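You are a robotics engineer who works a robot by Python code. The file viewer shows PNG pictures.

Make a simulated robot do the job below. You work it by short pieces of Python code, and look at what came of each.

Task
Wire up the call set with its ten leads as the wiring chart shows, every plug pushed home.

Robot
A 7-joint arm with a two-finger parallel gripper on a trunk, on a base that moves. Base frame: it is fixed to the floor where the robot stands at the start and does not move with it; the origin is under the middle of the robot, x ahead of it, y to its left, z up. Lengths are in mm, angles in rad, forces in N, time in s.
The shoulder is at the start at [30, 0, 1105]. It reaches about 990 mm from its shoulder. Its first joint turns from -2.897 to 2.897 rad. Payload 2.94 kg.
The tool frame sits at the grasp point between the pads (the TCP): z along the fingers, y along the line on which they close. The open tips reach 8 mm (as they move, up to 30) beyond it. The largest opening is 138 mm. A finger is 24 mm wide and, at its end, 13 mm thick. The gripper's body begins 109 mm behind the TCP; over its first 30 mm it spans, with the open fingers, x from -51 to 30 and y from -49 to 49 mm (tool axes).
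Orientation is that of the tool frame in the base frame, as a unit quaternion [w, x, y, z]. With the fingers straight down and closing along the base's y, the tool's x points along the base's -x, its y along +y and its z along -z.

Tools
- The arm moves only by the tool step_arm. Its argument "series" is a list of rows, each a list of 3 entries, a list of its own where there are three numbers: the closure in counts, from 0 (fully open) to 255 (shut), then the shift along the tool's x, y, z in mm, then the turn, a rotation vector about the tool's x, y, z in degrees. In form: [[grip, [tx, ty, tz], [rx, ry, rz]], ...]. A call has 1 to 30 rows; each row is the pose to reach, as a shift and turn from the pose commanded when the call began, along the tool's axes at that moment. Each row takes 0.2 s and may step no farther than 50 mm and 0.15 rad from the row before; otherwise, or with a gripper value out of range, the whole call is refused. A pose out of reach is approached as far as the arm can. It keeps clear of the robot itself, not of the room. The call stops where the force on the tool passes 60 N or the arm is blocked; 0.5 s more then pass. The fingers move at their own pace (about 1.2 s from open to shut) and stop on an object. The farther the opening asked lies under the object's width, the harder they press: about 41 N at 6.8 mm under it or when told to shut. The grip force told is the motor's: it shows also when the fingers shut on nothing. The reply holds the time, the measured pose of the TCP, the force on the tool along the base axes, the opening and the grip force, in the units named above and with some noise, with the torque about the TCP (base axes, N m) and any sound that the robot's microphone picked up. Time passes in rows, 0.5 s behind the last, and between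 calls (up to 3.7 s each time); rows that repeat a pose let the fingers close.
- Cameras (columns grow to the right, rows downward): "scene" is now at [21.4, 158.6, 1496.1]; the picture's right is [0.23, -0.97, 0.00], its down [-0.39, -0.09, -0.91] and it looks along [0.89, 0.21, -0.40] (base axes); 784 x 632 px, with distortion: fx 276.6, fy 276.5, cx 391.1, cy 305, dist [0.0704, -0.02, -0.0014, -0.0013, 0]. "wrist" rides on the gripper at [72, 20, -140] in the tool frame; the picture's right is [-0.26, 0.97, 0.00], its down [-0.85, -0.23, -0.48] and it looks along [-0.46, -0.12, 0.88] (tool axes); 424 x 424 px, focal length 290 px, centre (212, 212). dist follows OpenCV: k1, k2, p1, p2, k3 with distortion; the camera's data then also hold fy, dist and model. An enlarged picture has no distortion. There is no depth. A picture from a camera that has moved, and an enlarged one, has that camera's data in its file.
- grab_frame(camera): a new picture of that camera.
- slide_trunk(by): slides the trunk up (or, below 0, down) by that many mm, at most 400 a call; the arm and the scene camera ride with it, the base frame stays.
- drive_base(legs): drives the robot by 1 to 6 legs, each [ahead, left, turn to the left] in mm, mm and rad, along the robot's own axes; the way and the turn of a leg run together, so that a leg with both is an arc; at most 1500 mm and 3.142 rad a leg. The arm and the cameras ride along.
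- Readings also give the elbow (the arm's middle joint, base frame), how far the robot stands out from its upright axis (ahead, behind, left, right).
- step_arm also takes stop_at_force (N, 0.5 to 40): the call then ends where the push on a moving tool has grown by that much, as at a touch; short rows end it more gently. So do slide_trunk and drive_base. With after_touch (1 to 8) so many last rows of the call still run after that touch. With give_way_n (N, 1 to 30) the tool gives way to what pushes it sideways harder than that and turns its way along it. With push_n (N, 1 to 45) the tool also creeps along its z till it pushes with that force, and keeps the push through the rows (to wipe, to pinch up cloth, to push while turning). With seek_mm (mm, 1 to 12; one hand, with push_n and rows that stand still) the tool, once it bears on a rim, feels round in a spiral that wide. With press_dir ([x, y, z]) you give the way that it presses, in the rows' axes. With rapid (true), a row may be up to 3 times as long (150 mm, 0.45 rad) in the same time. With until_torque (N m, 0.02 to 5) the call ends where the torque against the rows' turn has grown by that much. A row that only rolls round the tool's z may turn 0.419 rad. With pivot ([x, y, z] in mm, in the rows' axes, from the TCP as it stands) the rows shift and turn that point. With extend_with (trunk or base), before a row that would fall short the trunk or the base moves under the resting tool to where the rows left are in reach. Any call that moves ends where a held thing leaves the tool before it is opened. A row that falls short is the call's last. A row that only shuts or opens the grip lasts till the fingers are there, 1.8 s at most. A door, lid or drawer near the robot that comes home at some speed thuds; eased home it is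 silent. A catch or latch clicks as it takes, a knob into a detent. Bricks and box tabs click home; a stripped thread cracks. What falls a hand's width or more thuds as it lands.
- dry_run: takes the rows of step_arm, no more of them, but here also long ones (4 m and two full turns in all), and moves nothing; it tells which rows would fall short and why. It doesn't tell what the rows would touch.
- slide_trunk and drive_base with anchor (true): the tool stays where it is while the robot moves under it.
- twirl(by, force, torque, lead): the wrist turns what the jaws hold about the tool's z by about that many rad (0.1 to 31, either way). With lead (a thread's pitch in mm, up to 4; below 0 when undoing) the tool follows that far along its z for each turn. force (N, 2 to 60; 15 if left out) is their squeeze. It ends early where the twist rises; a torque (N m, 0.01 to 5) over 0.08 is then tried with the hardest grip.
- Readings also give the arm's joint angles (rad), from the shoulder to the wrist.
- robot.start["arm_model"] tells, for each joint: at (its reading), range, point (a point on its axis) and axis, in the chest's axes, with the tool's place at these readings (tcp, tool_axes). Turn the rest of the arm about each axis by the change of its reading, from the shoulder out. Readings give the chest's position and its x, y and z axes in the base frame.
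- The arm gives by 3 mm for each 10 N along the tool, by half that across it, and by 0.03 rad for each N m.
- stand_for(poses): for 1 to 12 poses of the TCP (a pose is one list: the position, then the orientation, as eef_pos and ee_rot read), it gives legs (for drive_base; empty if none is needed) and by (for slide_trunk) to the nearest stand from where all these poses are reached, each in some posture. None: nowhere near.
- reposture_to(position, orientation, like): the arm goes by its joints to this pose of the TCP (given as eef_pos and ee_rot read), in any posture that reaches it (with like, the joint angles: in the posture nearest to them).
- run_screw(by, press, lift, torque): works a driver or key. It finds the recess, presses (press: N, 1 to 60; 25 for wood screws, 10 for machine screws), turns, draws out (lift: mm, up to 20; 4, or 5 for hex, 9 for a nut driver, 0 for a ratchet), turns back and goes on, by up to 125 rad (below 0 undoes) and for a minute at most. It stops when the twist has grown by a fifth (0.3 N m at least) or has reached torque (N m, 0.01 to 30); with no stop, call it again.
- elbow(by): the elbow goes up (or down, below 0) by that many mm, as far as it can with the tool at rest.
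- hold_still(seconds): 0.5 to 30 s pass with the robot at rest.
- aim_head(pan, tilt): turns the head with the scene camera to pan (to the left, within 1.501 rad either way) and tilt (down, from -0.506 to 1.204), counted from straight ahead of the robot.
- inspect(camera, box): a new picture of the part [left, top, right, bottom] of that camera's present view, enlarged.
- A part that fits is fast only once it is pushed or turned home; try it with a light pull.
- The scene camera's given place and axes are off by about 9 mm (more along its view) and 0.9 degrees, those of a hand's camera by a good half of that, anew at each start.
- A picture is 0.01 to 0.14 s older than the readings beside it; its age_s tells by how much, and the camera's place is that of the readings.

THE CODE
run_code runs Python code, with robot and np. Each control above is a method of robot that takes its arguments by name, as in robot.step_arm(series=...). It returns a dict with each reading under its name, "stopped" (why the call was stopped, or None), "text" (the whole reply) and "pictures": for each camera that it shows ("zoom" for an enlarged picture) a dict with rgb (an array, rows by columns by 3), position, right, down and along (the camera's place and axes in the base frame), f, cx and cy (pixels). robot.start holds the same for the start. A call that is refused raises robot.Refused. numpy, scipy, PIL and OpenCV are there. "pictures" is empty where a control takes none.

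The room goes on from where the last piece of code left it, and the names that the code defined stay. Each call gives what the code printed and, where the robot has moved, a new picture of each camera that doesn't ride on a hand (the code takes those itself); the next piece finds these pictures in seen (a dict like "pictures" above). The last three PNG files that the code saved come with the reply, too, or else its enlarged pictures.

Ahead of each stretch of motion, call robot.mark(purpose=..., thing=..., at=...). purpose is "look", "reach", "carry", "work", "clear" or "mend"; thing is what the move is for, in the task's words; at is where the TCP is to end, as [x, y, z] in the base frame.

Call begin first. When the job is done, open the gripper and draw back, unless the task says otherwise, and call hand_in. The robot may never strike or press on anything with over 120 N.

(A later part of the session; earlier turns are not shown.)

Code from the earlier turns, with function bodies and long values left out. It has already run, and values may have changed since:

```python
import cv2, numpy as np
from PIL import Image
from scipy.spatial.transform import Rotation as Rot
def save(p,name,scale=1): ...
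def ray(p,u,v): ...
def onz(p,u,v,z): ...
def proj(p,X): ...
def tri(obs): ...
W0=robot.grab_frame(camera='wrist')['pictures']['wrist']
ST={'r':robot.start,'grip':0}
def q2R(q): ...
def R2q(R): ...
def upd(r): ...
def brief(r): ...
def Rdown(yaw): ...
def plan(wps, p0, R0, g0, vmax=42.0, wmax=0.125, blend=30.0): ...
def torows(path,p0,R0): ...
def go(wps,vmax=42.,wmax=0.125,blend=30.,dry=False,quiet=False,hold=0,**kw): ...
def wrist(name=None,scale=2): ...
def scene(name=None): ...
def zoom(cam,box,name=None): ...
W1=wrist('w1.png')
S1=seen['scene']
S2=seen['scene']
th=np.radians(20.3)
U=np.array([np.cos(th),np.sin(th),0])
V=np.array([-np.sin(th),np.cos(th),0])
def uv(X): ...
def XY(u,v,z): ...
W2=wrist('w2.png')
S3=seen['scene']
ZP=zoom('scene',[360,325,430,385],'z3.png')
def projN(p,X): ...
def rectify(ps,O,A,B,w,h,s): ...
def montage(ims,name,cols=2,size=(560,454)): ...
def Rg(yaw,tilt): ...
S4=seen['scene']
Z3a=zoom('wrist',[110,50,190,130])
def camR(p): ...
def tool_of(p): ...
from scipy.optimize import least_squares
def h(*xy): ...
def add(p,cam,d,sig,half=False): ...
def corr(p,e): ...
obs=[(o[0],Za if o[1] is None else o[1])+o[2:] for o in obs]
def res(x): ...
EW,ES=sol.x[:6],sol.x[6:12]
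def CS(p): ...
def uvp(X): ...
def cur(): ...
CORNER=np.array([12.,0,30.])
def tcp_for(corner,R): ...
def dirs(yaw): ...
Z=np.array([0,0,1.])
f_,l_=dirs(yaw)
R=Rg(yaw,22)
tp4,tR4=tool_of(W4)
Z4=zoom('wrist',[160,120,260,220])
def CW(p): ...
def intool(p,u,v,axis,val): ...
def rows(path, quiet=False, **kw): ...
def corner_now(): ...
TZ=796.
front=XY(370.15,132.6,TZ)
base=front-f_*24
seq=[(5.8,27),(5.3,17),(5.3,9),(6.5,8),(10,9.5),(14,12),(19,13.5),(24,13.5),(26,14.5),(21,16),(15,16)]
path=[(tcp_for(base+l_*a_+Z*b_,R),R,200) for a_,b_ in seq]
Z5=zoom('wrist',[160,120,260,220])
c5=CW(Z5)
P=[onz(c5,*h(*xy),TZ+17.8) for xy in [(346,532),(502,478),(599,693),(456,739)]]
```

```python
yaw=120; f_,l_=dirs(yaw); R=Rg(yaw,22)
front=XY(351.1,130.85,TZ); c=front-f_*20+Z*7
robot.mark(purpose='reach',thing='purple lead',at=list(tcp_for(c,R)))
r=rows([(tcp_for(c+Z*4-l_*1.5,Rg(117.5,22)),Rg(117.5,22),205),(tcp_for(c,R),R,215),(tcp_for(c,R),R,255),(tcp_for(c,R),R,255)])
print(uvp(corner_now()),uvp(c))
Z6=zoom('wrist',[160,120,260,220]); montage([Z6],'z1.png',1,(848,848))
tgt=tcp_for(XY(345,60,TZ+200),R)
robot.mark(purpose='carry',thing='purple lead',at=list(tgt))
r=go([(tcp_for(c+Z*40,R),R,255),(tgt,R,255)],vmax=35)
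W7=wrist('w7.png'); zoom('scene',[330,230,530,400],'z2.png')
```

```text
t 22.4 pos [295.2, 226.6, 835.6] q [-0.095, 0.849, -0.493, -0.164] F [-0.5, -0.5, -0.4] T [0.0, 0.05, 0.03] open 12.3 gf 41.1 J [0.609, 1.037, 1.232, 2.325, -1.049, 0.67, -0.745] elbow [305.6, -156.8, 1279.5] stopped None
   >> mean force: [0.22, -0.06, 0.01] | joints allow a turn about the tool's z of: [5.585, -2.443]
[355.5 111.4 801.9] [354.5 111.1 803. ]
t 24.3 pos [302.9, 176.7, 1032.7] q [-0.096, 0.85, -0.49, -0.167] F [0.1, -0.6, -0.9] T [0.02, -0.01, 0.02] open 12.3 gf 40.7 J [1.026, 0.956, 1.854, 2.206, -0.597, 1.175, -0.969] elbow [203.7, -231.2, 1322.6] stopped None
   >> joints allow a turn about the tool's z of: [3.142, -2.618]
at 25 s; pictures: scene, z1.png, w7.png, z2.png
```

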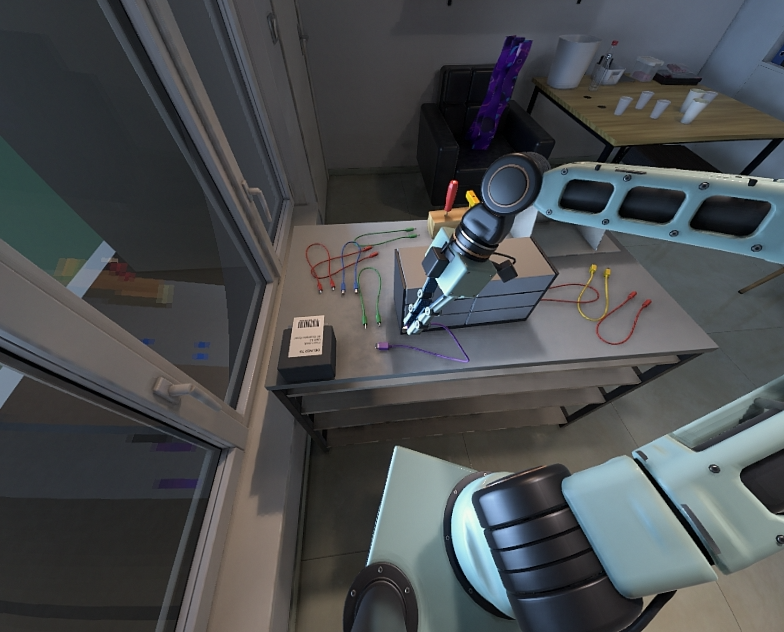

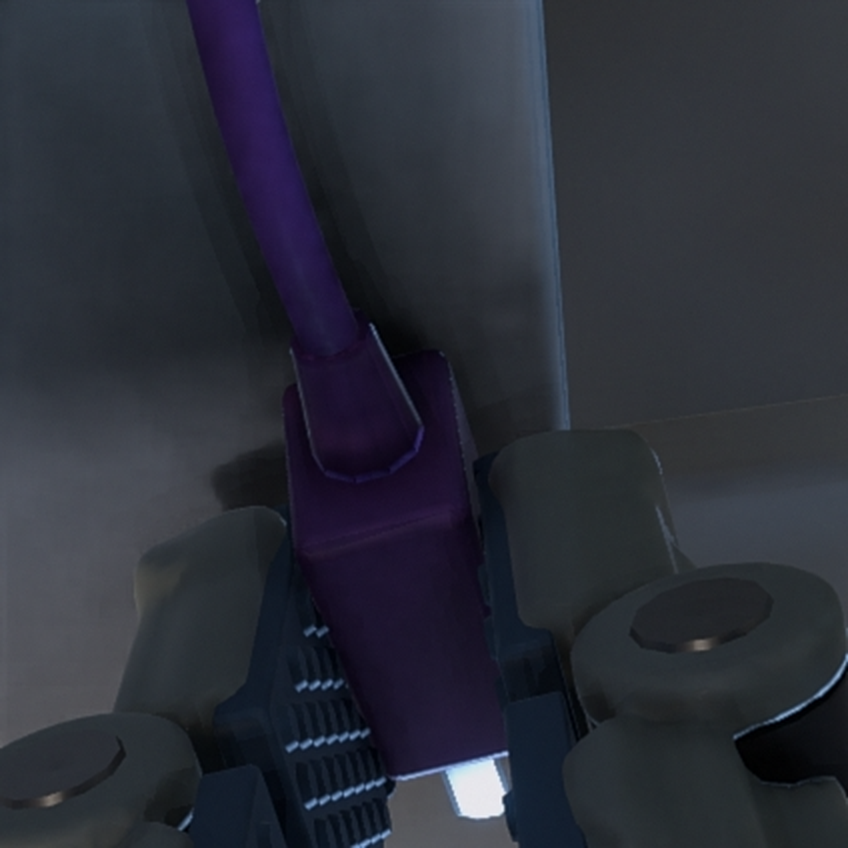

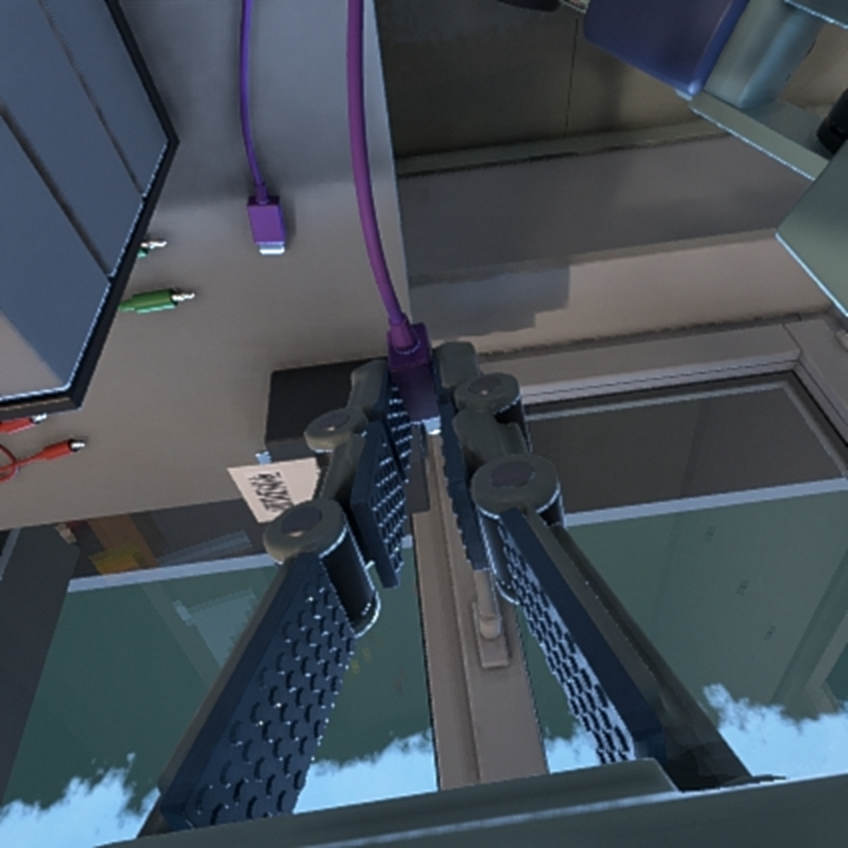

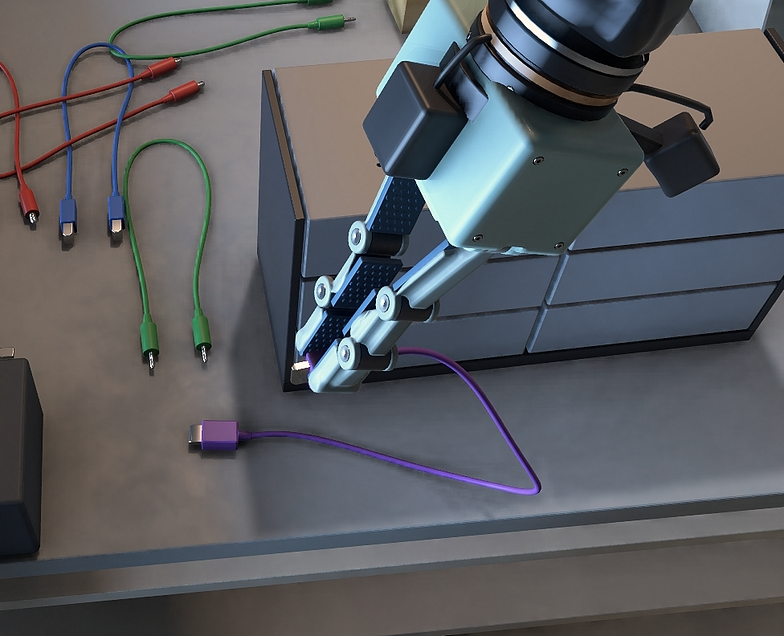

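```python
tgt=np.array([430,-40,1530.])
wps=[(XY(400,20,1230),Rg(95,32),255),(XY(400,-70,1420),Rg(45,52),255),(tgt,Rg(5,65),255)]
go(wps,dry=True)
robot.mark(purpose='carry',thing='purple lead',at=list(tgt))
r=go(wps,vmax=35,wmax=0.11)
print(r['stands out'])
```

```text
20 rows; would fall short: row 15, 16, 17, 18, 19, 20 (row 15: joint 3 at its end (1 is at the shoulder); short by 13.0 mm and 0.052 rad; another posture of the arm reaches the last pose; with extend_with the robot looks for a place from which the rows are in reach)
t 28.5 pos [409.0, 45.7, 1447.4] q [0.443, -0.273, 0.844, 0.132] F [0.1, 0.7, 0.2] T [0.03, -0.01, 0.03] open 12.3 gf 40.7 J [1.937, 0.716, 2.562, 1.614, -0.353, 1.154, -0.106] elbow [-28.2, -206.8, 1395.7] stopped None
   >> out of reach, approached as far as the arm can: row 18 (row 18: joint 3 at its end (1 is at the shoulder); short by 21.0 mm and 0.105 rad) | joints allow a turn about the tool's z of: [3.142, -2.967]
[444.0, 283.0, 283.0, 283.0]
at 29 s; pictures: scene
```

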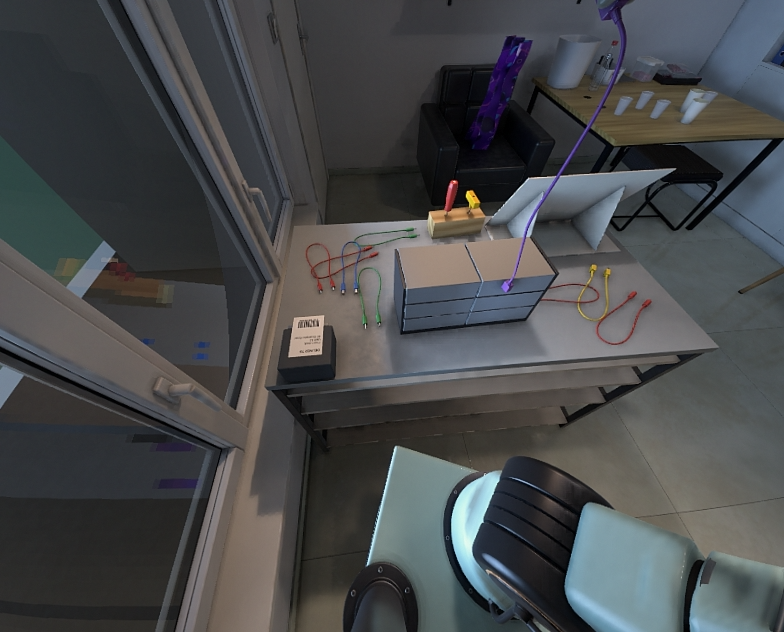

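```python
S5=seen['scene']
for z in (930,960,990): print(uvp(onz(CS(S5),506,291,z)))
print(uvp(cur()[0]))
def base_uv(r):
    x,y,hd=r['robot x, y, heading']; return np.round([x*U[0]+y*U[1],x*V[0]+y*V[1],np.degrees(hd-th)],1)
robot.mark(purpose='carry',thing='purple lead',at=list(XY(1230,-1100,1447)))
r=upd(robot.drive_base(legs=[[-28,-120,0.362],[0,-850,0],[200,-170,0],[600,0,0]])); brief(r); print(base_uv(r),r['stands out'])
```

```text
[ 483.4 -194.5  930. ]
[ 458.8 -175.4  960. ]
[ 434.2 -156.3  990. ]
[ 398.8  -97.9 1444.9]
t 54.1 pos [1477.1, -573.6, 1447.6] q [0.409, -0.43, 0.776, 0.214] F [-0.5, -0.2, -0.6] T [0.02, -0.03, 0.04] open 12.3 gf 40.6 J [1.936, 0.716, 2.56, 1.614, -0.353, 1.155, -0.108] elbow [1167.3, -975.1, 1396.7] stopped None
[  780.8 -1111.3     1.8] [445.0, 283.0, 283.0, 283.0]
at 54 s; pictures: scene
```

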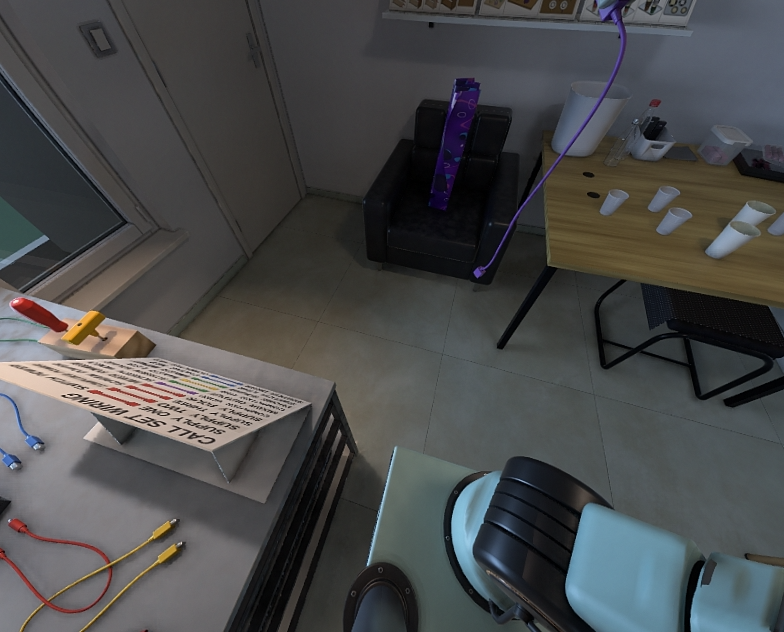

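```python
S6=seen['scene']
zc=zoom('scene',[0,330,330,480]); Image.fromarray(zc['rgb']).rotate(180).resize((1176,954),Image.LANCZOS).save('z1.png')
zoom('scene',[0,490,200,632],'z2.png')
c6=CS(S6)
for k,(u,v,z) in {'FR':(335,382,TZ),'Redge':(240,632,TZ),'far edge':(150,335,TZ),'dt':(547,265,750),'dt720':(547,265,720),'dleg':(500,348,0),'chair':(603,368,0),'armch':(378,268,0),'wall':(215,296,0),'wall2':(305,195,0),'sill':(186,238,TZ),'sill900':(186,238,900)}.items(): print(k,uvp(onz(c6,u,v,z)))
print(uvp(tri([(c6,547,265),(CS(S4),607,146)])[0]),uvp(tri([(c6,186,238),(CS(S4),283,200)])[0]))
```

```text
FR [ 992.6 -749.4  796. ]
Redge [ 586.4 -778.1  796. ]
far edge [ 974.4 -223.1  796. ]
dt [ 1652.9 -1291.    750. ]
dt720 [ 1690.3 -1305.    720. ]
dleg [ 1753.1 -1353.7     0. ]
chair [ 1796.9 -1903.1     0. ]
armch [2178.2 -440.2    0. ]
wall [1588.5  503.4    0. ]
wall2 [2892.3  528.4    0. ]
sill [1339.   -21.8  796. ]
sill900 [1249.6 -167.5  900. ]
[ 1720.  -1311.    704.7] [1772.   667.4  369.2]
at 59 s; pictures: z1.png, z2.png
```

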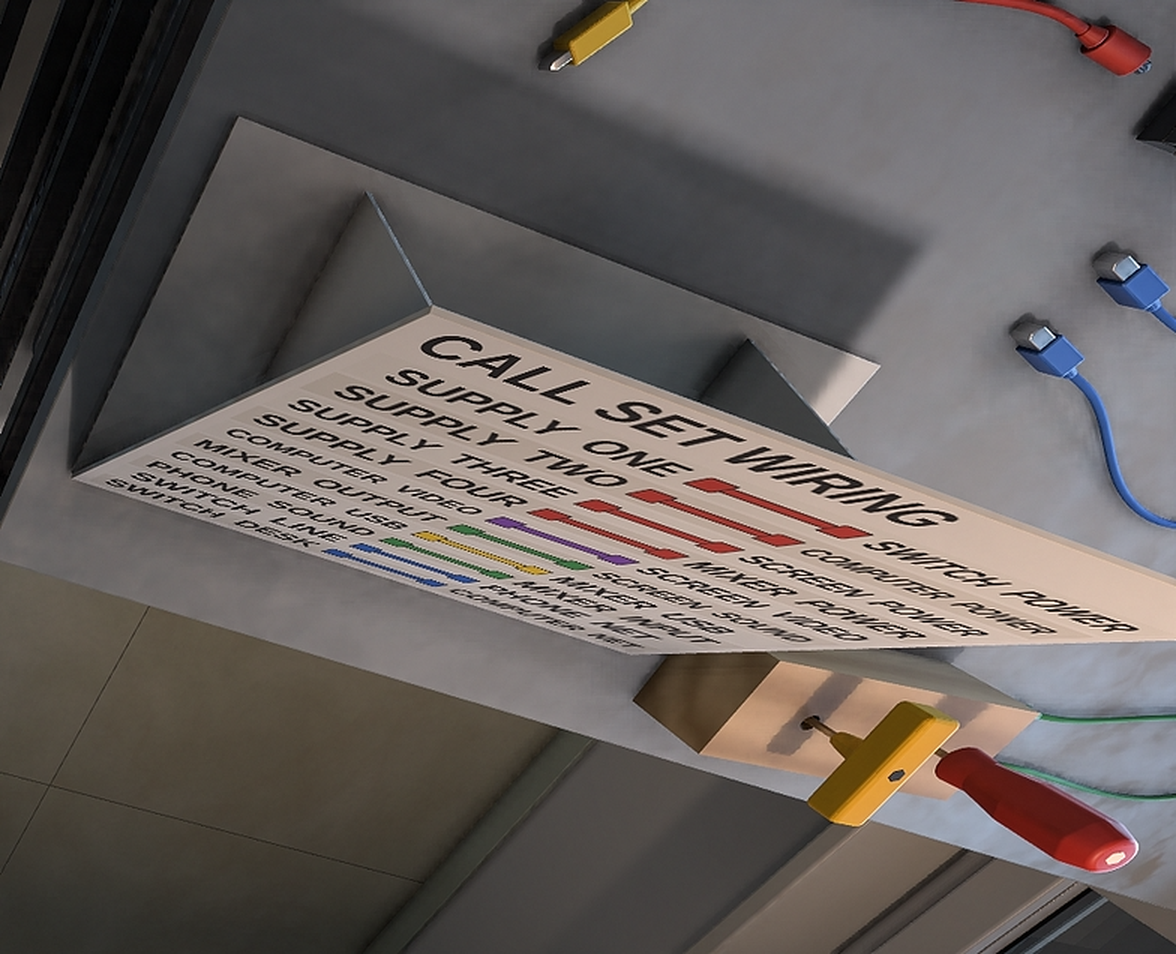

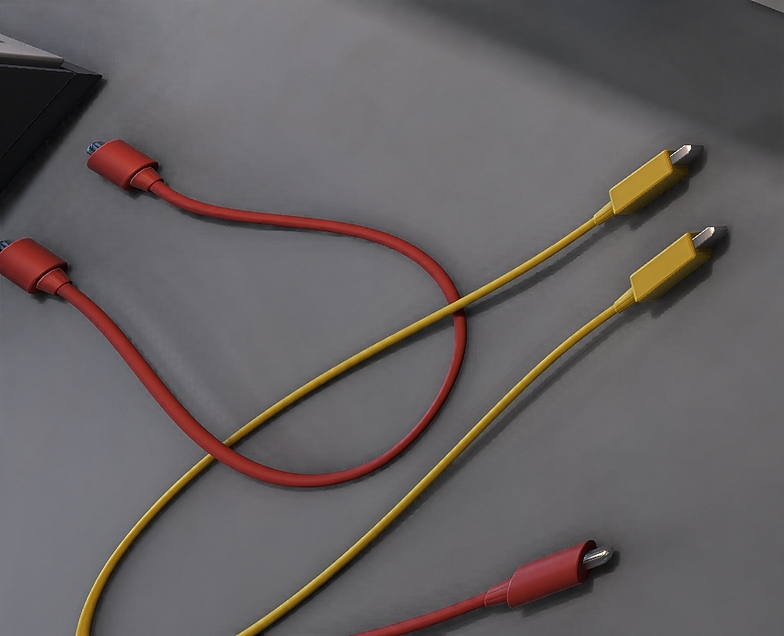

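```python
import datetime; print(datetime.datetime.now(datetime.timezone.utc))
def leg_to(a,b):
    # a,b: (u,v,heading deg) in table axes -> one arc leg
    t=np.radians(b[2]-a[2]); m=np.radians(a[2])+t/2; k=np.sinc(t/2/np.pi)
    d=np.array(b[:2],float)-np.array(a[:2],float)
    return [float((d[0]*np.cos(m)+d[1]*np.sin(m))/k),float((-d[0]*np.sin(m)+d[1]*np.cos(m))/k),float(t)]
def drive(pts,**kw):
    a=tuple(base_uv(ST['r'])); legs=[]
    if a[2]<-90: a=(a[0],a[1],a[2]+360)
    for b in pts: legs.append(leg_to(a,b)); a=b
    r=upd(robot.drive_base(legs=legs,**kw)); brief(r); print(base_uv(r),r['stands out']); return r
robot.mark(purpose='carry',thing='purple lead',at=list(XY(930,60,1447)))
r=drive([(1000,-1125,1.8),(1365,-760,90),(1360,-300,95),(1345,20,180.5)])
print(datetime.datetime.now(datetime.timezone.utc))
```

```text
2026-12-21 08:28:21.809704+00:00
t 85.2 pos [860.2, 282.0, 1446.1] q [0.216, 0.775, 0.431, -0.409] F [-0.2, -0.7, -0.6] T [0.0, 0.0, 0.02] open 12.3 gf 40.6 J [1.936, 0.716, 2.562, 1.614, -0.353, 1.155, -0.108] elbow [1172.4, 681.6, 1395.1] stopped None
   >> cut short: leg 2, 4
[1314.7   25.6 -177.8] [444.0, 283.0, 283.0, 283.0]
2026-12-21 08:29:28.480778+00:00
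at 85 s; pictures: scene
```

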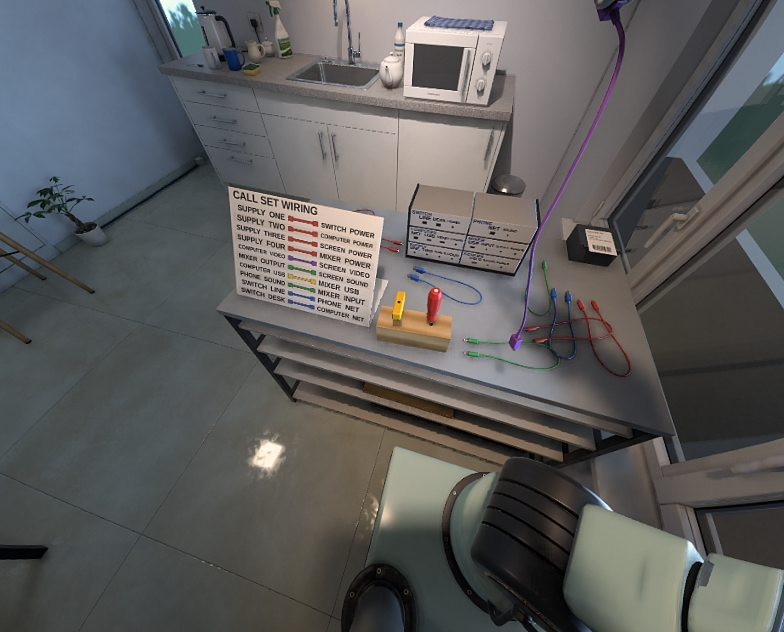

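```python
S7=seen['scene']
zc=zoom('scene',[215,175,400,330],'z1.png')
ZS=zoom('scene',[398,185,548,290],'z2.png')
ZL=zoom('scene',[450,250,650,390],'z3.png')
print(ST['r']['text'])
```

```text
t: 85.2
eef_pos: [860.2, 282.0, 1446.1]
ee_rot: [0.216, 0.775, 0.431, -0.409]
wrist_force: [-0.2, -0.7, -0.6]
torque: [0.0, 0.0, 0.02]
opening: 12.3
grip_force: 40.6
joint angles: [1.936, 0.716, 2.562, 1.614, -0.353, 1.155, -0.108]
elbow: [1172.4, 681.6, 1395.1]
trunk travel left (down, up): [-325.0, 129.0]
robot x, y, heading: [1224.2, 480.1, -2.749]
stands out: [444.0, 283.0, 283.0, 283.0]
chest position: [1222.5, 480.8, 1104.7]
chest axes: [[-0.9255, -0.3787, -0.0001], [0.3787, -0.9255, 0.0], [-0.0001, 0.0, 1.0]]
head pan, tilt: [0.251, 0.902]
cut short: leg 2, 4
at 90 s; pictures: z1.png, z2.png, z3.png
```

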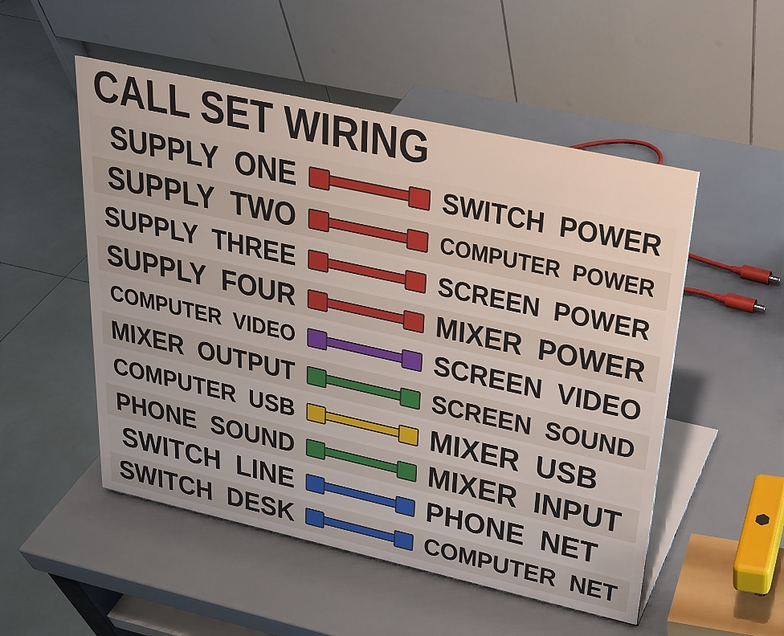

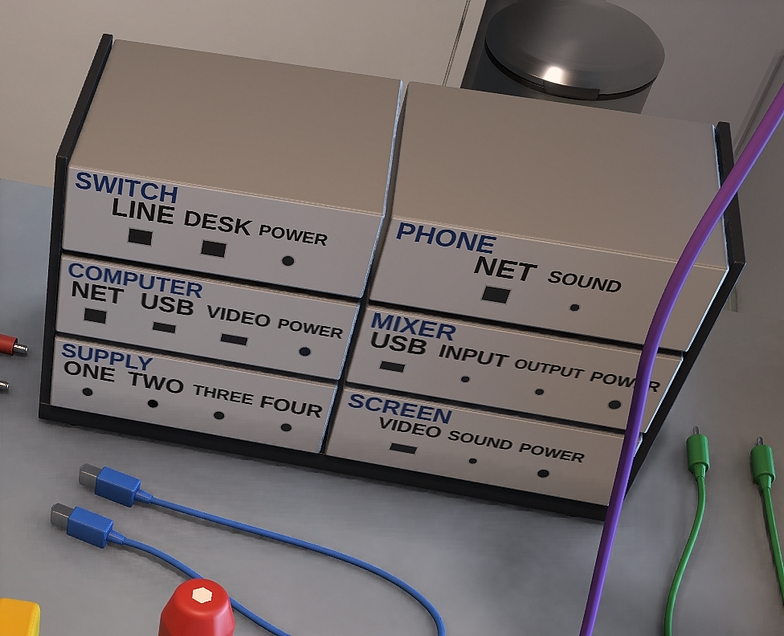

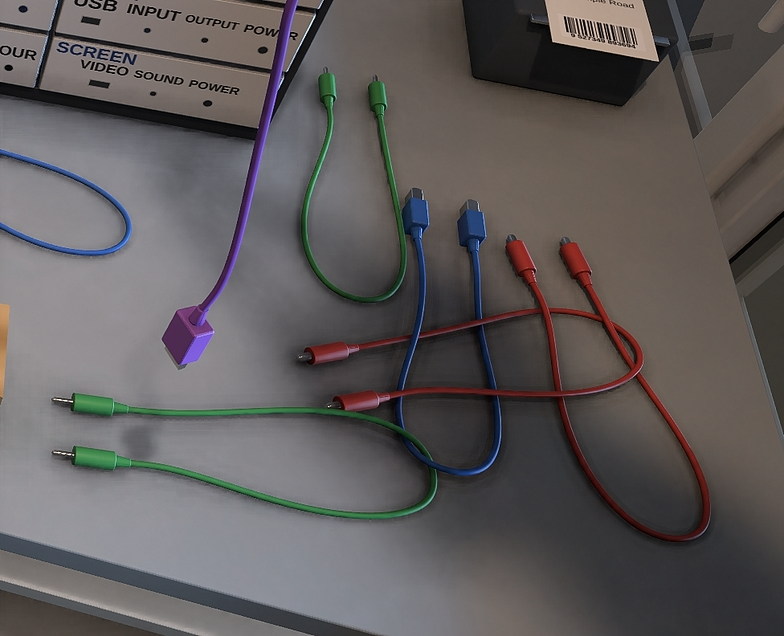

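```python
SN=['SW_LINE','SW_DESK','SW_POWER','PH_NET','PH_SOUND','CO_NET','CO_USB','CO_VIDEO','CO_POWER','MI_USB','MI_INPUT','MI_OUTPUT','MI_POWER','ONE','TWO','THREE','FOUR','SC_VIDEO','SC_SOUND','SC_POWER']
zs_px=[(140,237),(213,248.5),(288,261),(495.5,295),(574.5,307.5),(95,316),(164,328),(234,339.5),(304.5,351.5),(392.5,366.5),(465,379),(539.5,392),(614.5,405),(87.5,392),(152.5,403.5),(219,415),(286,427.5),(403,448),(472.5,461),(543,473.5)]
rect_px=[(190,148),(305.5,148.5),(421,148.5),(737,150.5),(853.5,151),(133,316),(249,316.5),(364,317),(480.5,317.5),(622,319),(739.5,319.5),(856.5,320.5),(974,321),(133,483.5),(249,484.5),(365,486),(482,487),(683,489),(800.5,490.5),(919,491.5)]
a0=onz(W2,578/2,12/2,860);b0=onz(W2,474/2,305/2,860);A_=(b0-a0)/np.linalg.norm(b0-a0); O_=a0-A_*20+np.array([0,0,170.])
for n,s,q in zip(SN,zs_px,rect_px):
    obs.append((n,ZS,'s',s,1.5)); obs.append((n,W2,'w',tuple(proj(W2,O_+A_*q[0]/3-Z*q[1]/3)),0.4))
add(ZL,'s',{'g2a':(52,452),'g2b':(52,399),'g1b':(326,67),'g1a':(376,75),'r1b':(511,235),'r1a':(562,237)},2)
for n,(a_,b_) in {'B1':((627,187),(331,338)),'B2':((728,443),(410,553)),'B3':((606,487),(275,589)),'B4':((494,230),(177,378))}.items():
    obs.append((n,Z3a,'w',h(*a_),1.5)); obs.append((n,Z4,'w',h(*b_),1.5))
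add(ZP,'s',{'B1':(355,392),'B2':(251,409),'B3':(247,365),'B4':(349,349)},3)
names=sorted({o[0] for o in obs})
X0=np.array([tri([(corr(o[1],EW if o[2]=='w' else ES),*o[3]) for o in obs if o[0]==n])[0] for n in names])
sol=least_squares(res,np.r_[EW,ES,30,X0.ravel()],loss='soft_l1',x_scale='jac')
cov=np.linalg.inv(sol.jac.T@sol.jac); sd=np.sqrt(np.diag(cov))
EW,ES=sol.x[:6],sol.x[6:12]
print('EW',EW,sd[:6]);print('ES',ES,sd[6:12]);print('tip',sol.x[12],sd[12],'rms',np.sqrt(np.mean(sol.fun**2)))
PT=dict(zip(names,sol.x[13:].reshape(-1,3)))
for n in SN+[n for n in names if n not in SN]: print(n,uvp(PT[n]))
for o,e in zip(obs,sol.fun[:2*len(obs)].reshape(-1,2)):
    if np.abs(e).max()>2: print(o[0],o[2],o[3],e)
```

```text
EW [-0.6639 -2.4055 -2.181   0.0012  0.01   -0.0021] [0.5741 1.3992 1.8178 0.0015 0.0013 0.0015]
ES [  3.1534  -3.6775 -19.8276  -0.0052   0.0003  -0.0184] [2.4643 3.1003 2.3319 0.0034 0.0028 0.0017]
tip 29.29854050770248 2.774274041403779 rms 0.537575502724223
SW_LINE [ 608.8 -232.8  956.9]
SW_DESK [ 606.8 -190.5  957.2]
SW_POWER [ 604.5 -148.2  956.9]
PH_NET [598.8 -33.2 956.7]
PH_SOUND [596.7   9.1 956.6]
CO_NET [ 609.6 -253.8  896. ]
CO_USB [ 607.4 -211.4  895.9]
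CO_VIDEO [ 605.4 -169.4  896.3]
CO_POWER [ 603.3 -127.   896.3]
MI_USB [600.7 -75.6 896.1]
MI_INPUT [598.7 -33.2 896.3]
MI_OUTPUT [596.4   9.3 895.8]
MI_POWER [594.3  51.7 895.7]
ONE [ 609.3 -253.9  835.4]
TWO [ 607.2 -211.6  835.6]
THREE [ 605.2 -169.4  835.9]
FOUR [ 603.  -126.9  835.5]
SC_VIDEO [599.5 -54.4 835.9]
SC_SOUND [597.4 -11.9 835.3]
SC_POWER [595.3  30.5 835.5]
B1 [366.  106.1 815.6]
B2 [364.  130.8 815.1]
B3 [376.  131.9 815.3]
B4 [378.3 106.9 815.8]
g1a [481.8 171.2 804.7]
g1b [484.6 130.7 805.1]
g2a [922.9 -37.8 804.4]
g2b [882.2 -44.3 803.9]
pA [409.  144.2 812.5]
pB [369.2 141.8 811. ]
r1a [624.  304.2 804.6]
r1b [633.7 266.7 805.2]
sBNL [455.2  72.5 803.4]
sTFL [589.5  79.2 996. ]
tNL [335.2 416.7 805.4]
g2b s (417, 235.5) [2.0264 0.2229]
at 90 s; pictures: none, as the robot has not moved
```

```python
AM=robot.start['arm_model']
_pts=np.array(AM['point'],float);_ax=np.array(AM['axis'],float);_ax/=np.linalg.norm(_ax,axis=1)[:,None];_q0=np.array(AM['at']);_rng=np.array(AM['range'])
_tR=Rot.from_matrix(np.array(AM['tool_axes']).T).as_matrix();_tp=np.array(AM['tcp'],float)
def _rm(a,t):
    K=np.array([[0,-a[2],a[1]],[a[2],0,-a[0]],[-a[1],a[0],0]]);return np.eye(3)+np.sin(t)*K+(1-np.cos(t))*K@K
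def chest(r=None):
    r=r or ST['r']; return np.array(r['chest position'],float),np.array(r['chest axes'],float).T
def fk(q,ch=None):
    t,M=ch or chest(); M=M.copy();t=t.copy(); P=[];A=[]
    for i in range(7):
        P.append(M@_pts[i]+t);A.append(M@_ax[i])
        Ri=_rm(_ax[i],q[i]-_q0[i]); t=t+M@(_pts[i]-Ri@_pts[i]); M=M@Ri
    return M@_tp+t,M@_tR,np.array(P),np.array(A)
def ikstep(q,p,R,ch=None,it=12,qref=None):
    q=np.array(q,float);Rm=R.as_matrix()
    for k in range(it):
        tp_,tR_,P,A=fk(q,ch)
        e=np.r_[(p-tp_)/300,Rot.from_matrix(Rm@tR_.T).as_rotvec()]
        J=np.vstack([np.cross(A,tp_-P).T/300,A.T]); Ji=J.T@np.linalg.inv(J@J.T+1e-4*np.eye(6))
        dq=Ji@e
        if qref is not None and k<it-4: dq+=0.5*(np.eye(7)-Ji@J)@(qref-q)
        dq*=min(1,0.4/max(1e-9,np.abs(dq).max()))
        q=np.clip(q+dq,_rng[:,0],_rng[:,1])
        if qref is None and np.linalg.norm(e)<1e-4: break
    return q,np.linalg.norm(e)
tp_,tR_,P,A=fk(ST['r']['joint angles']); print(tp_,cur()[0],P[3],ST['r']['elbow'])
print([round(float(np.linalg.norm(P[i+1]-P[i]))) for i in range(6)])
c7=CS(S7);czc=CS(zc)
for k,ob in {'chart TR':[(czc,700,171),(CS(S1),503,336),(CW(W1),*h(555,672))],'chart TL':[(czc,75,56),(CW(W1),*h(91,751))],'red top':[(CS(ZS),202,595),(CW(W1),*h(718,668))],'yellow top':[(czc,762,520),(CW(W1),*h(619,641))],'handle':[(c7,690,214),(CS(S1),246,345)],'handle end':[(c7,657,226),(CS(S1),262,372)],
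 'stack TL front':[(CS(ZS),69,166),(CW(W1),*h(550,455))],'stack TR back':[(CS(ZS),713,126),(CW(W0),*h(303,548))]}.items():
    X,e=tri(ob); print(k,uvp(X),np.round(e,1))
for k,(p,u,v,z) in {'chart BR':(czc,637,624,801),'chart base back':(czc,717,429,801),'block L':(c7,377,340,798),'block R':(c7,448,351,798),'tbl corner':(c7,674,434,798),'tbl R':(c7,617,245,798),'tbl L':(czc,20,550,798),'red1 loop':(CS(ZL),710,515,800),'red2 loop':(CS(ZL),643,355,803),'red3 tip':(czc,778,281,804),'red3 tip b':(czc,766,308,804)}.items(): print(k,uvp(onz(CS(p) if p is S7 else p,u,v,z)))
pts=[(357,423),(390,380),(500,362),(620,378),(784,386)]
tr=[(378,362),(395,360),(420,361),(445,361),(458,357),(464,348),(460,339),(447,335),(430,336),(408,342),(388,348)]
Q=np.array([onz(CS(S3),u,v,802) for u,v in [(393,361)]+tr[2:]]); print('purple cable length',np.linalg.norm(np.diff(Q,axis=0),axis=1).sum())
```

```text
[ 861.3679  283.5347 1446.5268] [ 859.3229  284.6908 1445.2022] [1171.0839  683.6355 1395.0958] [1172.4, 681.6, 1395.1]
[140, 108, 254, 117, 238, 70]
chart TR [ 772.3 -307.3 1065.7] [0.8 0.7 0.5]
chart TL [ 779.3 -730.3 1064.6] [1.8 1.8]
red top [ 899.7 -142.9  994.5] [0.1 0.1]
yellow top [ 910.6 -224.7  934.2] [0.6 0.6]
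handle [ 627.4  363.3 1132.8] [41.9 41.9]
handle end [ 609.6  336.7 1077.3] [35.4 35.4]
stack TL front [ 609.8 -276.5  994.6] [0.9 0.9]
stack TR back [455.7  66.8 996.1] [0.9 0.9]
chart BR [ 921.9 -307.4  801. ]
chart base back [ 729.5 -310.4  801. ]
block L [ 953.6 -271.7  798. ]
block R [927.7 -76.6 798. ]
tbl corner [978.5 427.3 798. ]
tbl R [315.9 422.4 798. ]
tbl L [ 995.1 -755.4  798. ]
red1 loop [839.5 370.1 800. ]
red2 loop [721.5 346.8 803. ]
red3 tip [ 545.5 -312.2  804. ]
red3 tip b [ 583.1 -312.4  804. ]
purple cable length 446.635641894218
at 90 s; pictures: none, as the robot has not moved
```

```python
TZ=798.5
TH=20.3
def Rp(head,tilt=22,roll=0,pitch=0):
    return Rot.from_euler('z',head+TH,degrees=True)*Rot.from_euler('y',-pitch,degrees=True)*Rot.from_euler('x',roll,degrees=True)*Rot.from_euler('y',-tilt,degrees=True)*Rot.from_quat([0,1,0,0])
def hd(head): return dirs(head+TH)
from scipy.spatial import cKDTree
def quad(a,b,c,d,step=8):
    a,b,c,d=[XY(*x) for x in (a,b,c,d)]
    s=np.linspace(0,1,int(np.linalg.norm(b-a)/step)+2)[:,None,None];t=np.linspace(0,1,int(np.linalg.norm(d-a)/step)+2)[None,:,None]
    return ((1-t)*((1-s)*a+s*b)+t*((1-s)*d+s*c)).reshape(-1,3)
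def boxpts(c4,z0,z1,step=8):
    out=[quad(*[(u,v,z1) for u,v in c4],step)]
    for i in range(4):
        p,q=c4[i],c4[(i+1)%4]; out.append(quad((*p,z0),(*q,z0),(*q,z1),(*p,z1),step))
    return np.vstack(out)
OB={'chart':np.vstack([quad((922,-307,801),(928,-730,801),(779,-730,1066),(772,-307,1066)),quad((735,-370,801),(922,-370,801),(810,-370,1000),(810,-370,1000)),quad((735,-660,801),(922,-660,801),(810,-660,1000),(810,-660,1000))]),
 'stack':boxpts([(613,-287),(594,82),(452,75),(470,-294)],798,997,5),
 'block':boxpts([(874,-78),(930,-76),(952,-273),(886,-277)],798,856),
 'red':boxpts([(886,-129),(914,-129),(914,-157),(886,-157)],850,996),
 'yel':boxpts([(865,-212),(955,-215),(955,-238),(865,-235)],850,937),
 'printer':boxpts([(345,235),(500,235),(500,385),(345,385)],798,875),
 'window':quad((300,450,700),(1500,450,700),(1500,450,1700),(300,450,1700),20)}
KD={k:cKDTree(v) for k,v in OB.items()}
def hand_spheres():
    S=[]
    for z in (-117,-140,-165,-187):
        for y in (-41,-20,0,20,41):
            for x in (-22,22): S.append((x,y,z,9))
    for z in (-118,-140,-165):
        for y in (-20,0,20): S.append((-42,y,z,10))
    S+=[(0,0,-205,44),(0,0,-235,48),(84,23,-150,30),(55,15,-170,18)]
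    for sy in (-1,1):
        S+=[(0,sy*22,-12,17),(0,sy*24,-48,18),(0,sy*28,-80,17)]
    return np.array(S,float)
HS=hand_spheres()
def clear(p,R,q=None,ch=None):
    C=p+R.apply(HS[:,:3]); r=HS[:,3].copy(); tag=['cam' if s[0]>50 else 'finger' if s[2]>-100 else 'palm' for s in HS]
    if q is not None:
        _,_,P,A=fk(q,ch)
        ex=[(P[5]+A[5]*s,48,'j6') for s in (-25,0,25)]+[(P[4]+(P[5]-P[4])*s,50,'fore') for s in np.linspace(0,1,7)]+[(P[3]+A[3]*s,58,'elbow') for s in (-20,20)]+[(P[1]+(P[3]-P[1])*s,55,'upper') for s in (0.4,0.7)]
    else: ex=[(p+R.apply([0,0,-272]),65,'j6')]
    C=np.vstack([C]+[e[0] for e in ex]); r=np.r_[r,[e[1] for e in ex]]; tag+=[e[2] for e in ex]
    out={}
    for k,t in KD.items():
        d=t.query(C)[0]-r; i=d.argmin(); out[k]=(round(float(d[i])),tag[i])
    d=C[:,2]-r-TZ; i=d.argmin(); out['table']=(round(float(d[i])),tag[i])
    return out
def check(path,q=None,show=True,ch=None):
    q=np.array(ST['r']['joint angles'] if q is None else q,float); worst={}; lim=9;em=0
    for i,(p,R,g) in enumerate(path):
        q,e=ikstep(q,p,R,ch); em=max(em,e)
        lim=min(lim,(q-_rng[:,0]).min(),(_rng[:,1]-q).min())
        for k,v in clear(p,R,q,ch).items():
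            if k not in worst or v[0]<worst[k][0]: worst[k]=v+(i,)
    if show: print('rows',len(path),'clear',{k:v for k,v in worst.items() if v[0]<70},'limit margin %.2f'%lim,'ikerr %.3f'%em,'q end',q.round(2),'elbow',uvp(fk(q,ch)[2][3]))
    return worst,q
def drytext(path,p0,R0):
    k=int(np.ceil(len(path)/30)); pp=path[::-1][::k][::-1]
    return robot.dry_run(series=torows(pp,p0,R0))['text']
def go(wps,vmax=42.,wmax=0.125,blend=30.,dry=False,quiet=False,hold=0,minclear=3,**kw):
    p0,R0=cur()
    path=plan(wps,p0,R0,ST['grip'],vmax,wmax,blend)
    path+= [path[-1]]*hold
    w,_=check(path,show=dry or not quiet); txt=drytext(path,p0,R0)
    if dry: print(txt); return path
    if 'every row is in reach' not in txt: raise RuntimeError(txt)
    bad={k:v for k,v in w.items() if v[0]<minclear and not (v[1]=='finger')}
    if bad: raise RuntimeError(str(bad))
    while path:
        ch,path=path[:30],path[30:]
        r=upd(robot.step_arm(series=torows(ch,p0,R0),**kw)); ST['grip']=int(round(ch[-1][2]))
        if r['stopped']: break
        p0,R0=ch[-1][0],ch[-1][1]
    if not quiet: brief(r)
    return r
tp,tR=cur(); print('corner',uvp(corner_now()),'z axis',tR.apply([0,0,1])@U,tR.apply([0,0,1])@V,tR.apply([0,0,1])[2],'y',tR.apply([0,1,0]))
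o,d=ray(CS(ZL),183,369); n=tR.apply([0,1,0]); n[2]=0
print('A tip',uvp(o+d*((corner_now()-o)@n)/(d@n)))
def W(u,v,z,R,g=None): return (tcp_for(XY(u,v,z),R),R,g)
wps=[W(880,340,TZ+540,Rp(180,22,0,30)),W(875,330,TZ+450,Rp(185,22,-5,28)),W(860,220,TZ+300,Rp(195,22,-20,22)),W(810,110,TZ+170,Rp(190,22,-38,12)),W(745,65,TZ+70,Rp(178,22,-48,4)),W(690,68,TZ+18,Rp(172,22,-52,0))]
path=go(wps,dry=True,vmax=30)
```

```text
corner [ 890.3  -41.4 1418.2] z axis -0.6599388175107048 -0.48651907594365723 -0.5725206947224724 y [ 0.8432 -0.5372 -0.02  ]
A tip [946.1   1.  957.2]
rows 37 clear {'stack': (65, 'palm', 36), 'block': (33, 'cam', 34), 'red': (-5, 'j6', 33), 'yel': (45, 'j6', 34), 'window': (42, 'j6', 13), 'table': (10, 'finger', 36)} limit margin 0.00 ikerr 0.006 q end [ 2.44 -1.14  2.57  1.48 -0.62  0.81  0.87] elbow [1019.1 -187.7 1228.5]
every row is in reach
at 90 s; pictures: scene
```

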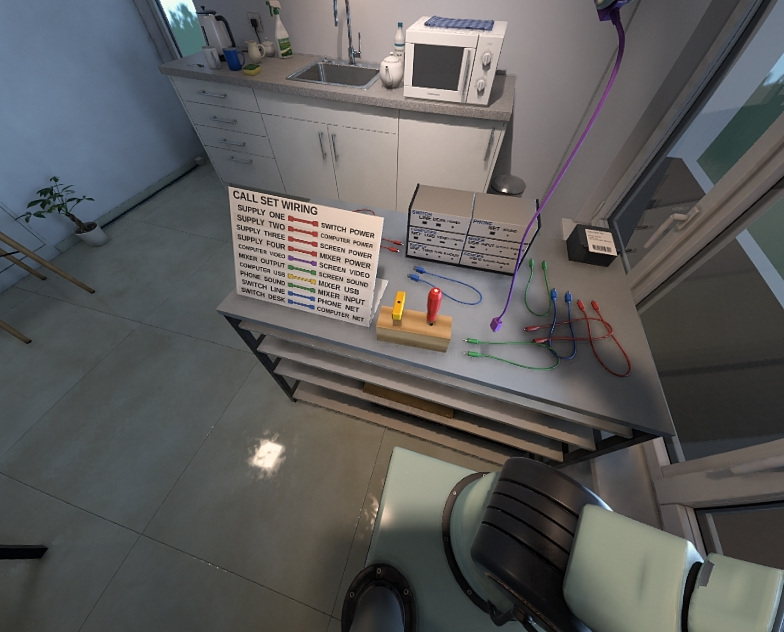

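```python
P0=W(875,335,TZ+500,Rp(182,22,0,28))
wps=[W(865,300,TZ+420,Rp(186,22,-4,26)),W(850,215,TZ+300,Rp(190,22,-14,20)),W(795,115,TZ+170,Rp(186,22,-28,12)),W(730,78,TZ+70,Rp(176,22,-42,4)),W(685,74,TZ+20,Rp(170,22,-53,0))]
for qr in ([0.6,0.3,0.,1.3,0,0.7,0],[1.0,0.4,0.6,1.3,0,0.7,0],[1.3,0.5,1.0,1.3,0,0.7,0],[0.2,0.3,-0.5,1.3,0,0.7,0]):
    q,e=ikstep(qr,P0[0],P0[1],it=30,qref=np.array(qr)); print(q.round(2),round(e,4),uvp(fk(q)[2][3]),clear(P0[0],P0[1],q)['window'])
    check(plan(wps,P0[0],P0[1],255,vmax=30),q)
```

```text
[ 0.77 -0.05 -0.3   1.61  0.79  1.19 -1.22] 0.0 [1279.    43.1 1465.9] (50, 'j6')
rows 23 clear {'chart': (62, 'fore', 22), 'stack': (55, 'palm', 22), 'block': (48, 'cam', 20), 'red': (27, 'fore', 22), 'yel': (52, 'fore', 22), 'window': (57, 'j6', 0), 'table': (12, 'finger', 22)} limit margin 0.00 ikerr 0.003 q end [ 2.2  -1.47  2.02  1.42  0.25  0.79  0.3 ] elbow [1057.6 -255.7 1127.6]
[ 1.27 -0.05  0.19  1.61  0.82  1.21 -1.24] 0.0 [1272.1   39.1 1465.9] (51, 'j6')
rows 23 clear {'chart': (62, 'fore', 22), 'stack': (55, 'palm', 22), 'block': (48, 'cam', 20), 'red': (25, 'fore', 20), 'yel': (58, 'fore', 22), 'window': (58, 'j6', 0), 'table': (12, 'finger', 22)} limit margin 0.00 ikerr 0.054 q end [ 2.19 -1.47  1.99  1.42  0.3   0.8   0.27] elbow [1060.2 -257.7 1128.6]
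[ 2.33  0.69  2.01  1.61 -0.29  1.01 -0.44] 0.0 [1404.9  210.3 1391. ] (37, 'j6')
rows 23 clear {'stack': (55, 'palm', 22), 'block': (48, 'cam', 20), 'red': (21, 'j6', 19), 'yel': (63, 'j6', 21), 'window': (43, 'j6', 0), 'table': (12, 'finger', 22)} limit margin 0.00 ikerr 0.006 q end [ 2.46 -1.17  2.57  1.42 -0.6   0.87  0.85] elbow [1011.8 -183.6 1219.5]
[ 0.26 -0.07 -0.77  1.61  0.75  1.17 -1.2 ] 0.0 [1288.5   49.1 1465.5] (50, 'j6')
rows 23 clear {'stack': (55, 'palm', 22), 'block': (48, 'cam', 20), 'red': (23, 'j6', 19), 'yel': (64, 'j6', 21), 'window': (56, 'j6', 0), 'table': (12, 'finger', 22)} limit margin 0.17 ikerr 0.000 q end [ 2.34 -1.27  2.33  1.42 -0.28  0.8   0.65] elbow [1030.9 -218.8 1189.4]
at 90 s; pictures: none, as the robot has not moved
```

```python
P0=W(835,335,TZ+470,Rp(182,22,0,6))
wps=[W(830,305,TZ+400,Rp(186,22,-3,6)),W(825,220,TZ+285,Rp(188,22,-12,6)),W(780,125,TZ+165,Rp(184,22,-26,4)),W(720,88,TZ+70,Rp(175,22,-41,2)),W(683,80,TZ+19,Rp(170,22,-53,0))]
for qr in ([0.6,0.3,0.,1.3,0,0.7,0],[1.0,0.4,0.6,1.3,0,0.7,0],[1.3,0.5,1.0,1.3,0,0.7,0],[0.2,0.3,-0.5,1.3,0,0.7,0]):
    q,e=ikstep(qr,P0[0],P0[1],it=30,qref=np.array(qr)); print(q.round(2),round(e,4),uvp(fk(q)[2][3]),clear(P0[0],P0[1],q)['window'])
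    check(plan(wps,P0[0],P0[1],255,vmax=30),q)
```

```text
[ 0.86  0.2   0.05  1.2   0.34  1.39 -0.81] 0.0 [1209.6  102.5 1450.3] (45, 'j6')
rows 21 clear {'stack': (53, 'palm', 20), 'block': (53, 'cam', 19), 'red': (40, 'j6', 17), 'yel': (69, 'j6', 20), 'window': (52, 'j6', 0), 'table': (11, 'finger', 20)} limit margin 0.39 ikerr 0.000 q end [-0.17  1.08  0.2   1.42 -1.31  1.24  1.16] elbow [ 958.2  -49.  1244. ]
[ 1.3   0.24  0.64  1.2   0.17  1.37 -0.7 ] 0.0 [1230.3  126.8 1447.8] (44, 'j6')
rows 21 clear {'stack': (53, 'palm', 20), 'block': (53, 'cam', 19), 'red': (40, 'j6', 17), 'yel': (69, 'j6', 20), 'window': (51, 'j6', 0), 'table': (11, 'finger', 20)} limit margin 0.39 ikerr 0.000 q end [ 0.01  1.14  0.48  1.42 -1.52  1.42  1.19] elbow [ 944.1    1.9 1227.4]
[ 1.58  0.34  1.09  1.2  -0.04  1.36 -0.58] 0.0 [1249.9  158.2 1439.5] (42, 'j6')
rows 21 clear {'chart': (65, 'fore', 20), 'stack': (53, 'palm', 20), 'block': (53, 'cam', 19), 'red': (28, 'fore', 19), 'yel': (59, 'fore', 20), 'window': (48, 'j6', 0), 'table': (11, 'finger', 20)} limit margin 0.00 ikerr 0.041 q end [ 2.2  -1.47  1.99  1.42  0.29  0.79  0.27] elbow [1056.7 -254.9 1128.4]
[ 0.5   0.22 -0.4   1.2   0.46  1.42 -0.88] 0.0 [1192.8   86.7 1449.5] (46, 'j6')
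rows 21 clear {'stack': (53, 'palm', 20), 'block': (53, 'cam', 19), 'red': (40, 'j6', 17), 'yel': (69, 'j6', 20), 'window': (53, 'j6', 0), 'table': (11, 'finger', 20)} limit margin 0.39 ikerr 0.000 q end [-0.39  1.08 -0.14  1.42 -1.04  1.06  1.07] elbow [ 978.2 -107.6 1245.5]
at 90 s; pictures: none, as the robot has not moved
```

```python
P0=W(835,325,TZ+505,Rp(182,22,0,6))
qr=np.array([0.75,0.2,-0.1,1.2,0.34,1.39,-0.81]); q,e=ikstep(qr,P0[0],P0[1],it=30,qref=qr); print(q.round(2),e)
q0=np.array(ST['r']['joint angles'])
for s in np.linspace(0,1,9):
    qq=q0+(q-q0)*s; p_,M_,P,A=fk(qq); c=clear(p_,Rot.from_matrix(M_),qq); print(uvp(p_),uvp(P[3]),c['window'])
```

```text
[ 0.74  0.22 -0.08  1.08  0.37  1.5  -0.78] 3.876560427026573e-14
[ 906.2  -32.9 1446.5] [1335.5  234.9 1395.1] (144, 'elbow')
[ 846.7    5.  1382.4] [1293.3  229.6 1403.2] (148, 'elbow')
[ 805.5   44.5 1320.3] [1257.1  218.3 1409.7] (158, 'elbow')
[ 781.1   88.4 1269.6] [1228.   202.3 1415.4] (173, 'elbow')
[ 770.8  137.3 1237.5] [1206.6  183.1 1421.1] (139, 'j6')
[ 772.   189.  1228.4] [1193.3  162.1 1427.3] (107, 'j6')
[ 783.5  240.1 1243.7] [1188.   140.5 1434.1] (80, 'j6')
[ 805.2  286.5 1281.1] [1190.5  119.4 1441.4] (62, 'j6')
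[ 838.5  325.1 1335.6] [1200.2   99.9 1448.7] (54, 'j6')
at 90 s; pictures: none, as the robot has not moved
```

```python
ch0=chest(robot.start)
_p0=np.array(robot.start['eef_pos']);_R0=q2R(robot.start['ee_rot'])
pa=plan([([520,-170,1250],Rdown(22),0)],_p0,_R0,0)
_,q1=check(pa,robot.start['joint angles'],show=False,ch=ch0); print(q1.round(2),'real [0.92 0.689 1.332 0.925 -0.712 1.923 -0.328]')
pa=plan([(XY(560,-230,1170),Rdown(85),0),(XY(655,-130,1095),Rdown(145),0)],np.array([520,-170,1250.]),Rdown(22),0)
_,q1=check(pa,[0.92,0.689,1.332,0.925,-0.712,1.923,-0.328],show=False,ch=ch0); print(q1.round(2),'real [0.204, 1.093, 1.389, 0.709, -1.124, 1.82, -2.016]')
pa=plan([(XY(400,80,1100),Rg(118,14),150),(XY(345,115,985),Rg(113,22),180)],XY(655,-130,1095),Rdown(145),0)
_,q1=check(pa,[0.204, 1.093, 1.389, 0.709, -1.124, 1.82, -2.016],show=False,ch=ch0); print(q1.round(2),'real [0.883, 0.902, 1.745, 2.302, -0.688, 0.942, -0.716]')
P0=W(835,330,TZ+490,Rp(182,22,0,6))
pa=go([W(840,150,TZ+560,Rp(195,22,0,14)),P0],dry=True)
_,q1=check(pa,show=False); check(plan(wps,P0[0],P0[1],255,vmax=30),q1)
```

```text
[ 0.18  0.45 -0.28  0.92  0.12  1.78 -0.79] real [0.92 0.689 1.332 0.925 -0.712 1.923 -0.328]
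[ 0.2   1.1   1.39  0.69 -1.13  1.83 -2.02] real [0.204, 1.093, 1.389, 0.709, -1.124, 1.82, -2.016]
[ 0.87  0.91  1.73  2.31 -0.71  0.94 -0.7 ] real [0.883, 0.902, 1.745, 2.302, -0.688, 0.942, -0.716]
rows 11 clear {'window': (43, 'j6', 10)} limit margin 0.04 ikerr 0.000 q end [ 1.66  0.63  1.67  1.13 -0.56  1.51 -0.26] elbow [1261.9  236.6 1397.7]
every row is in reach
rows 22 clear {'stack': (53, 'palm', 21), 'block': (53, 'cam', 20), 'red': (40, 'j6', 18), 'yel': (69, 'j6', 21), 'window': (48, 'j6', 0), 'table': (11, 'finger', 21)} limit margin 0.39 ikerr 0.000 q end [ 0.07  1.17  0.58  1.42 -1.59  1.48  1.19] elbow [ 940.3   18.4 1218.6]
at 90 s; pictures: scene
```

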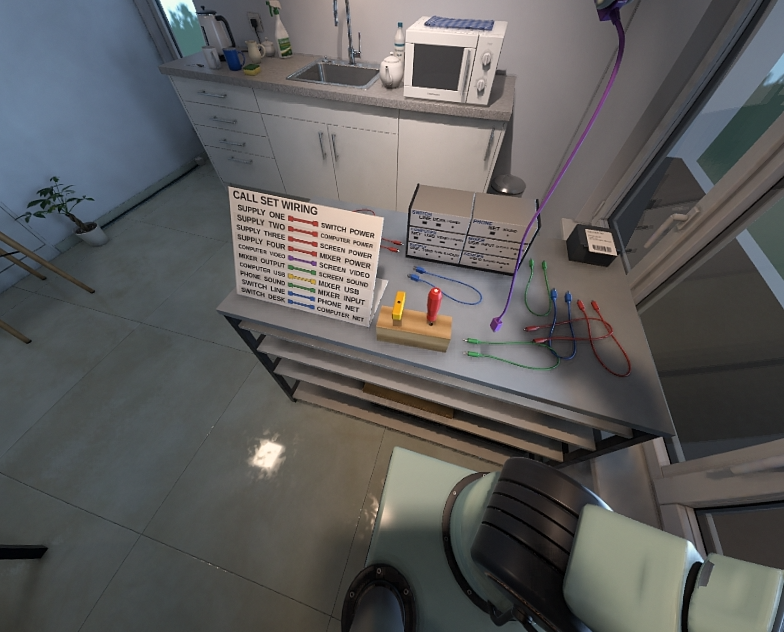

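```python
robot.mark(purpose='carry',thing='purple lead',at=list(P0[0]))
r=go([W(845,150,TZ+555,Rp(195,22,0,14)),P0],vmax=26)
zoom('scene',[480,270,700,450],'z1.png')
```

```text
rows 17 clear {'window': (43, 'j6', 16)} limit margin 0.03 ikerr 0.000 q end [ 1.66  0.64  1.68  1.13 -0.57  1.51 -0.26] elbow [1261.8  237.9 1396.8]
t 93.5 pos [672.5, 599.0, 1320.2] q [0.048, 0.951, 0.189, -0.239] F [-0.3, 0.8, -0.2] T [-0.02, 0.03, 0.0] open 12.3 gf 40.6 J [1.682, 0.632, 1.691, 1.152, -0.56, 1.499, -0.258] elbow [1103.1, 659.5, 1395.0] stopped None
   >> joints allow a turn about the tool's z of: [3.665, -2.967]
at 94 s; pictures: scene, z1.png
```

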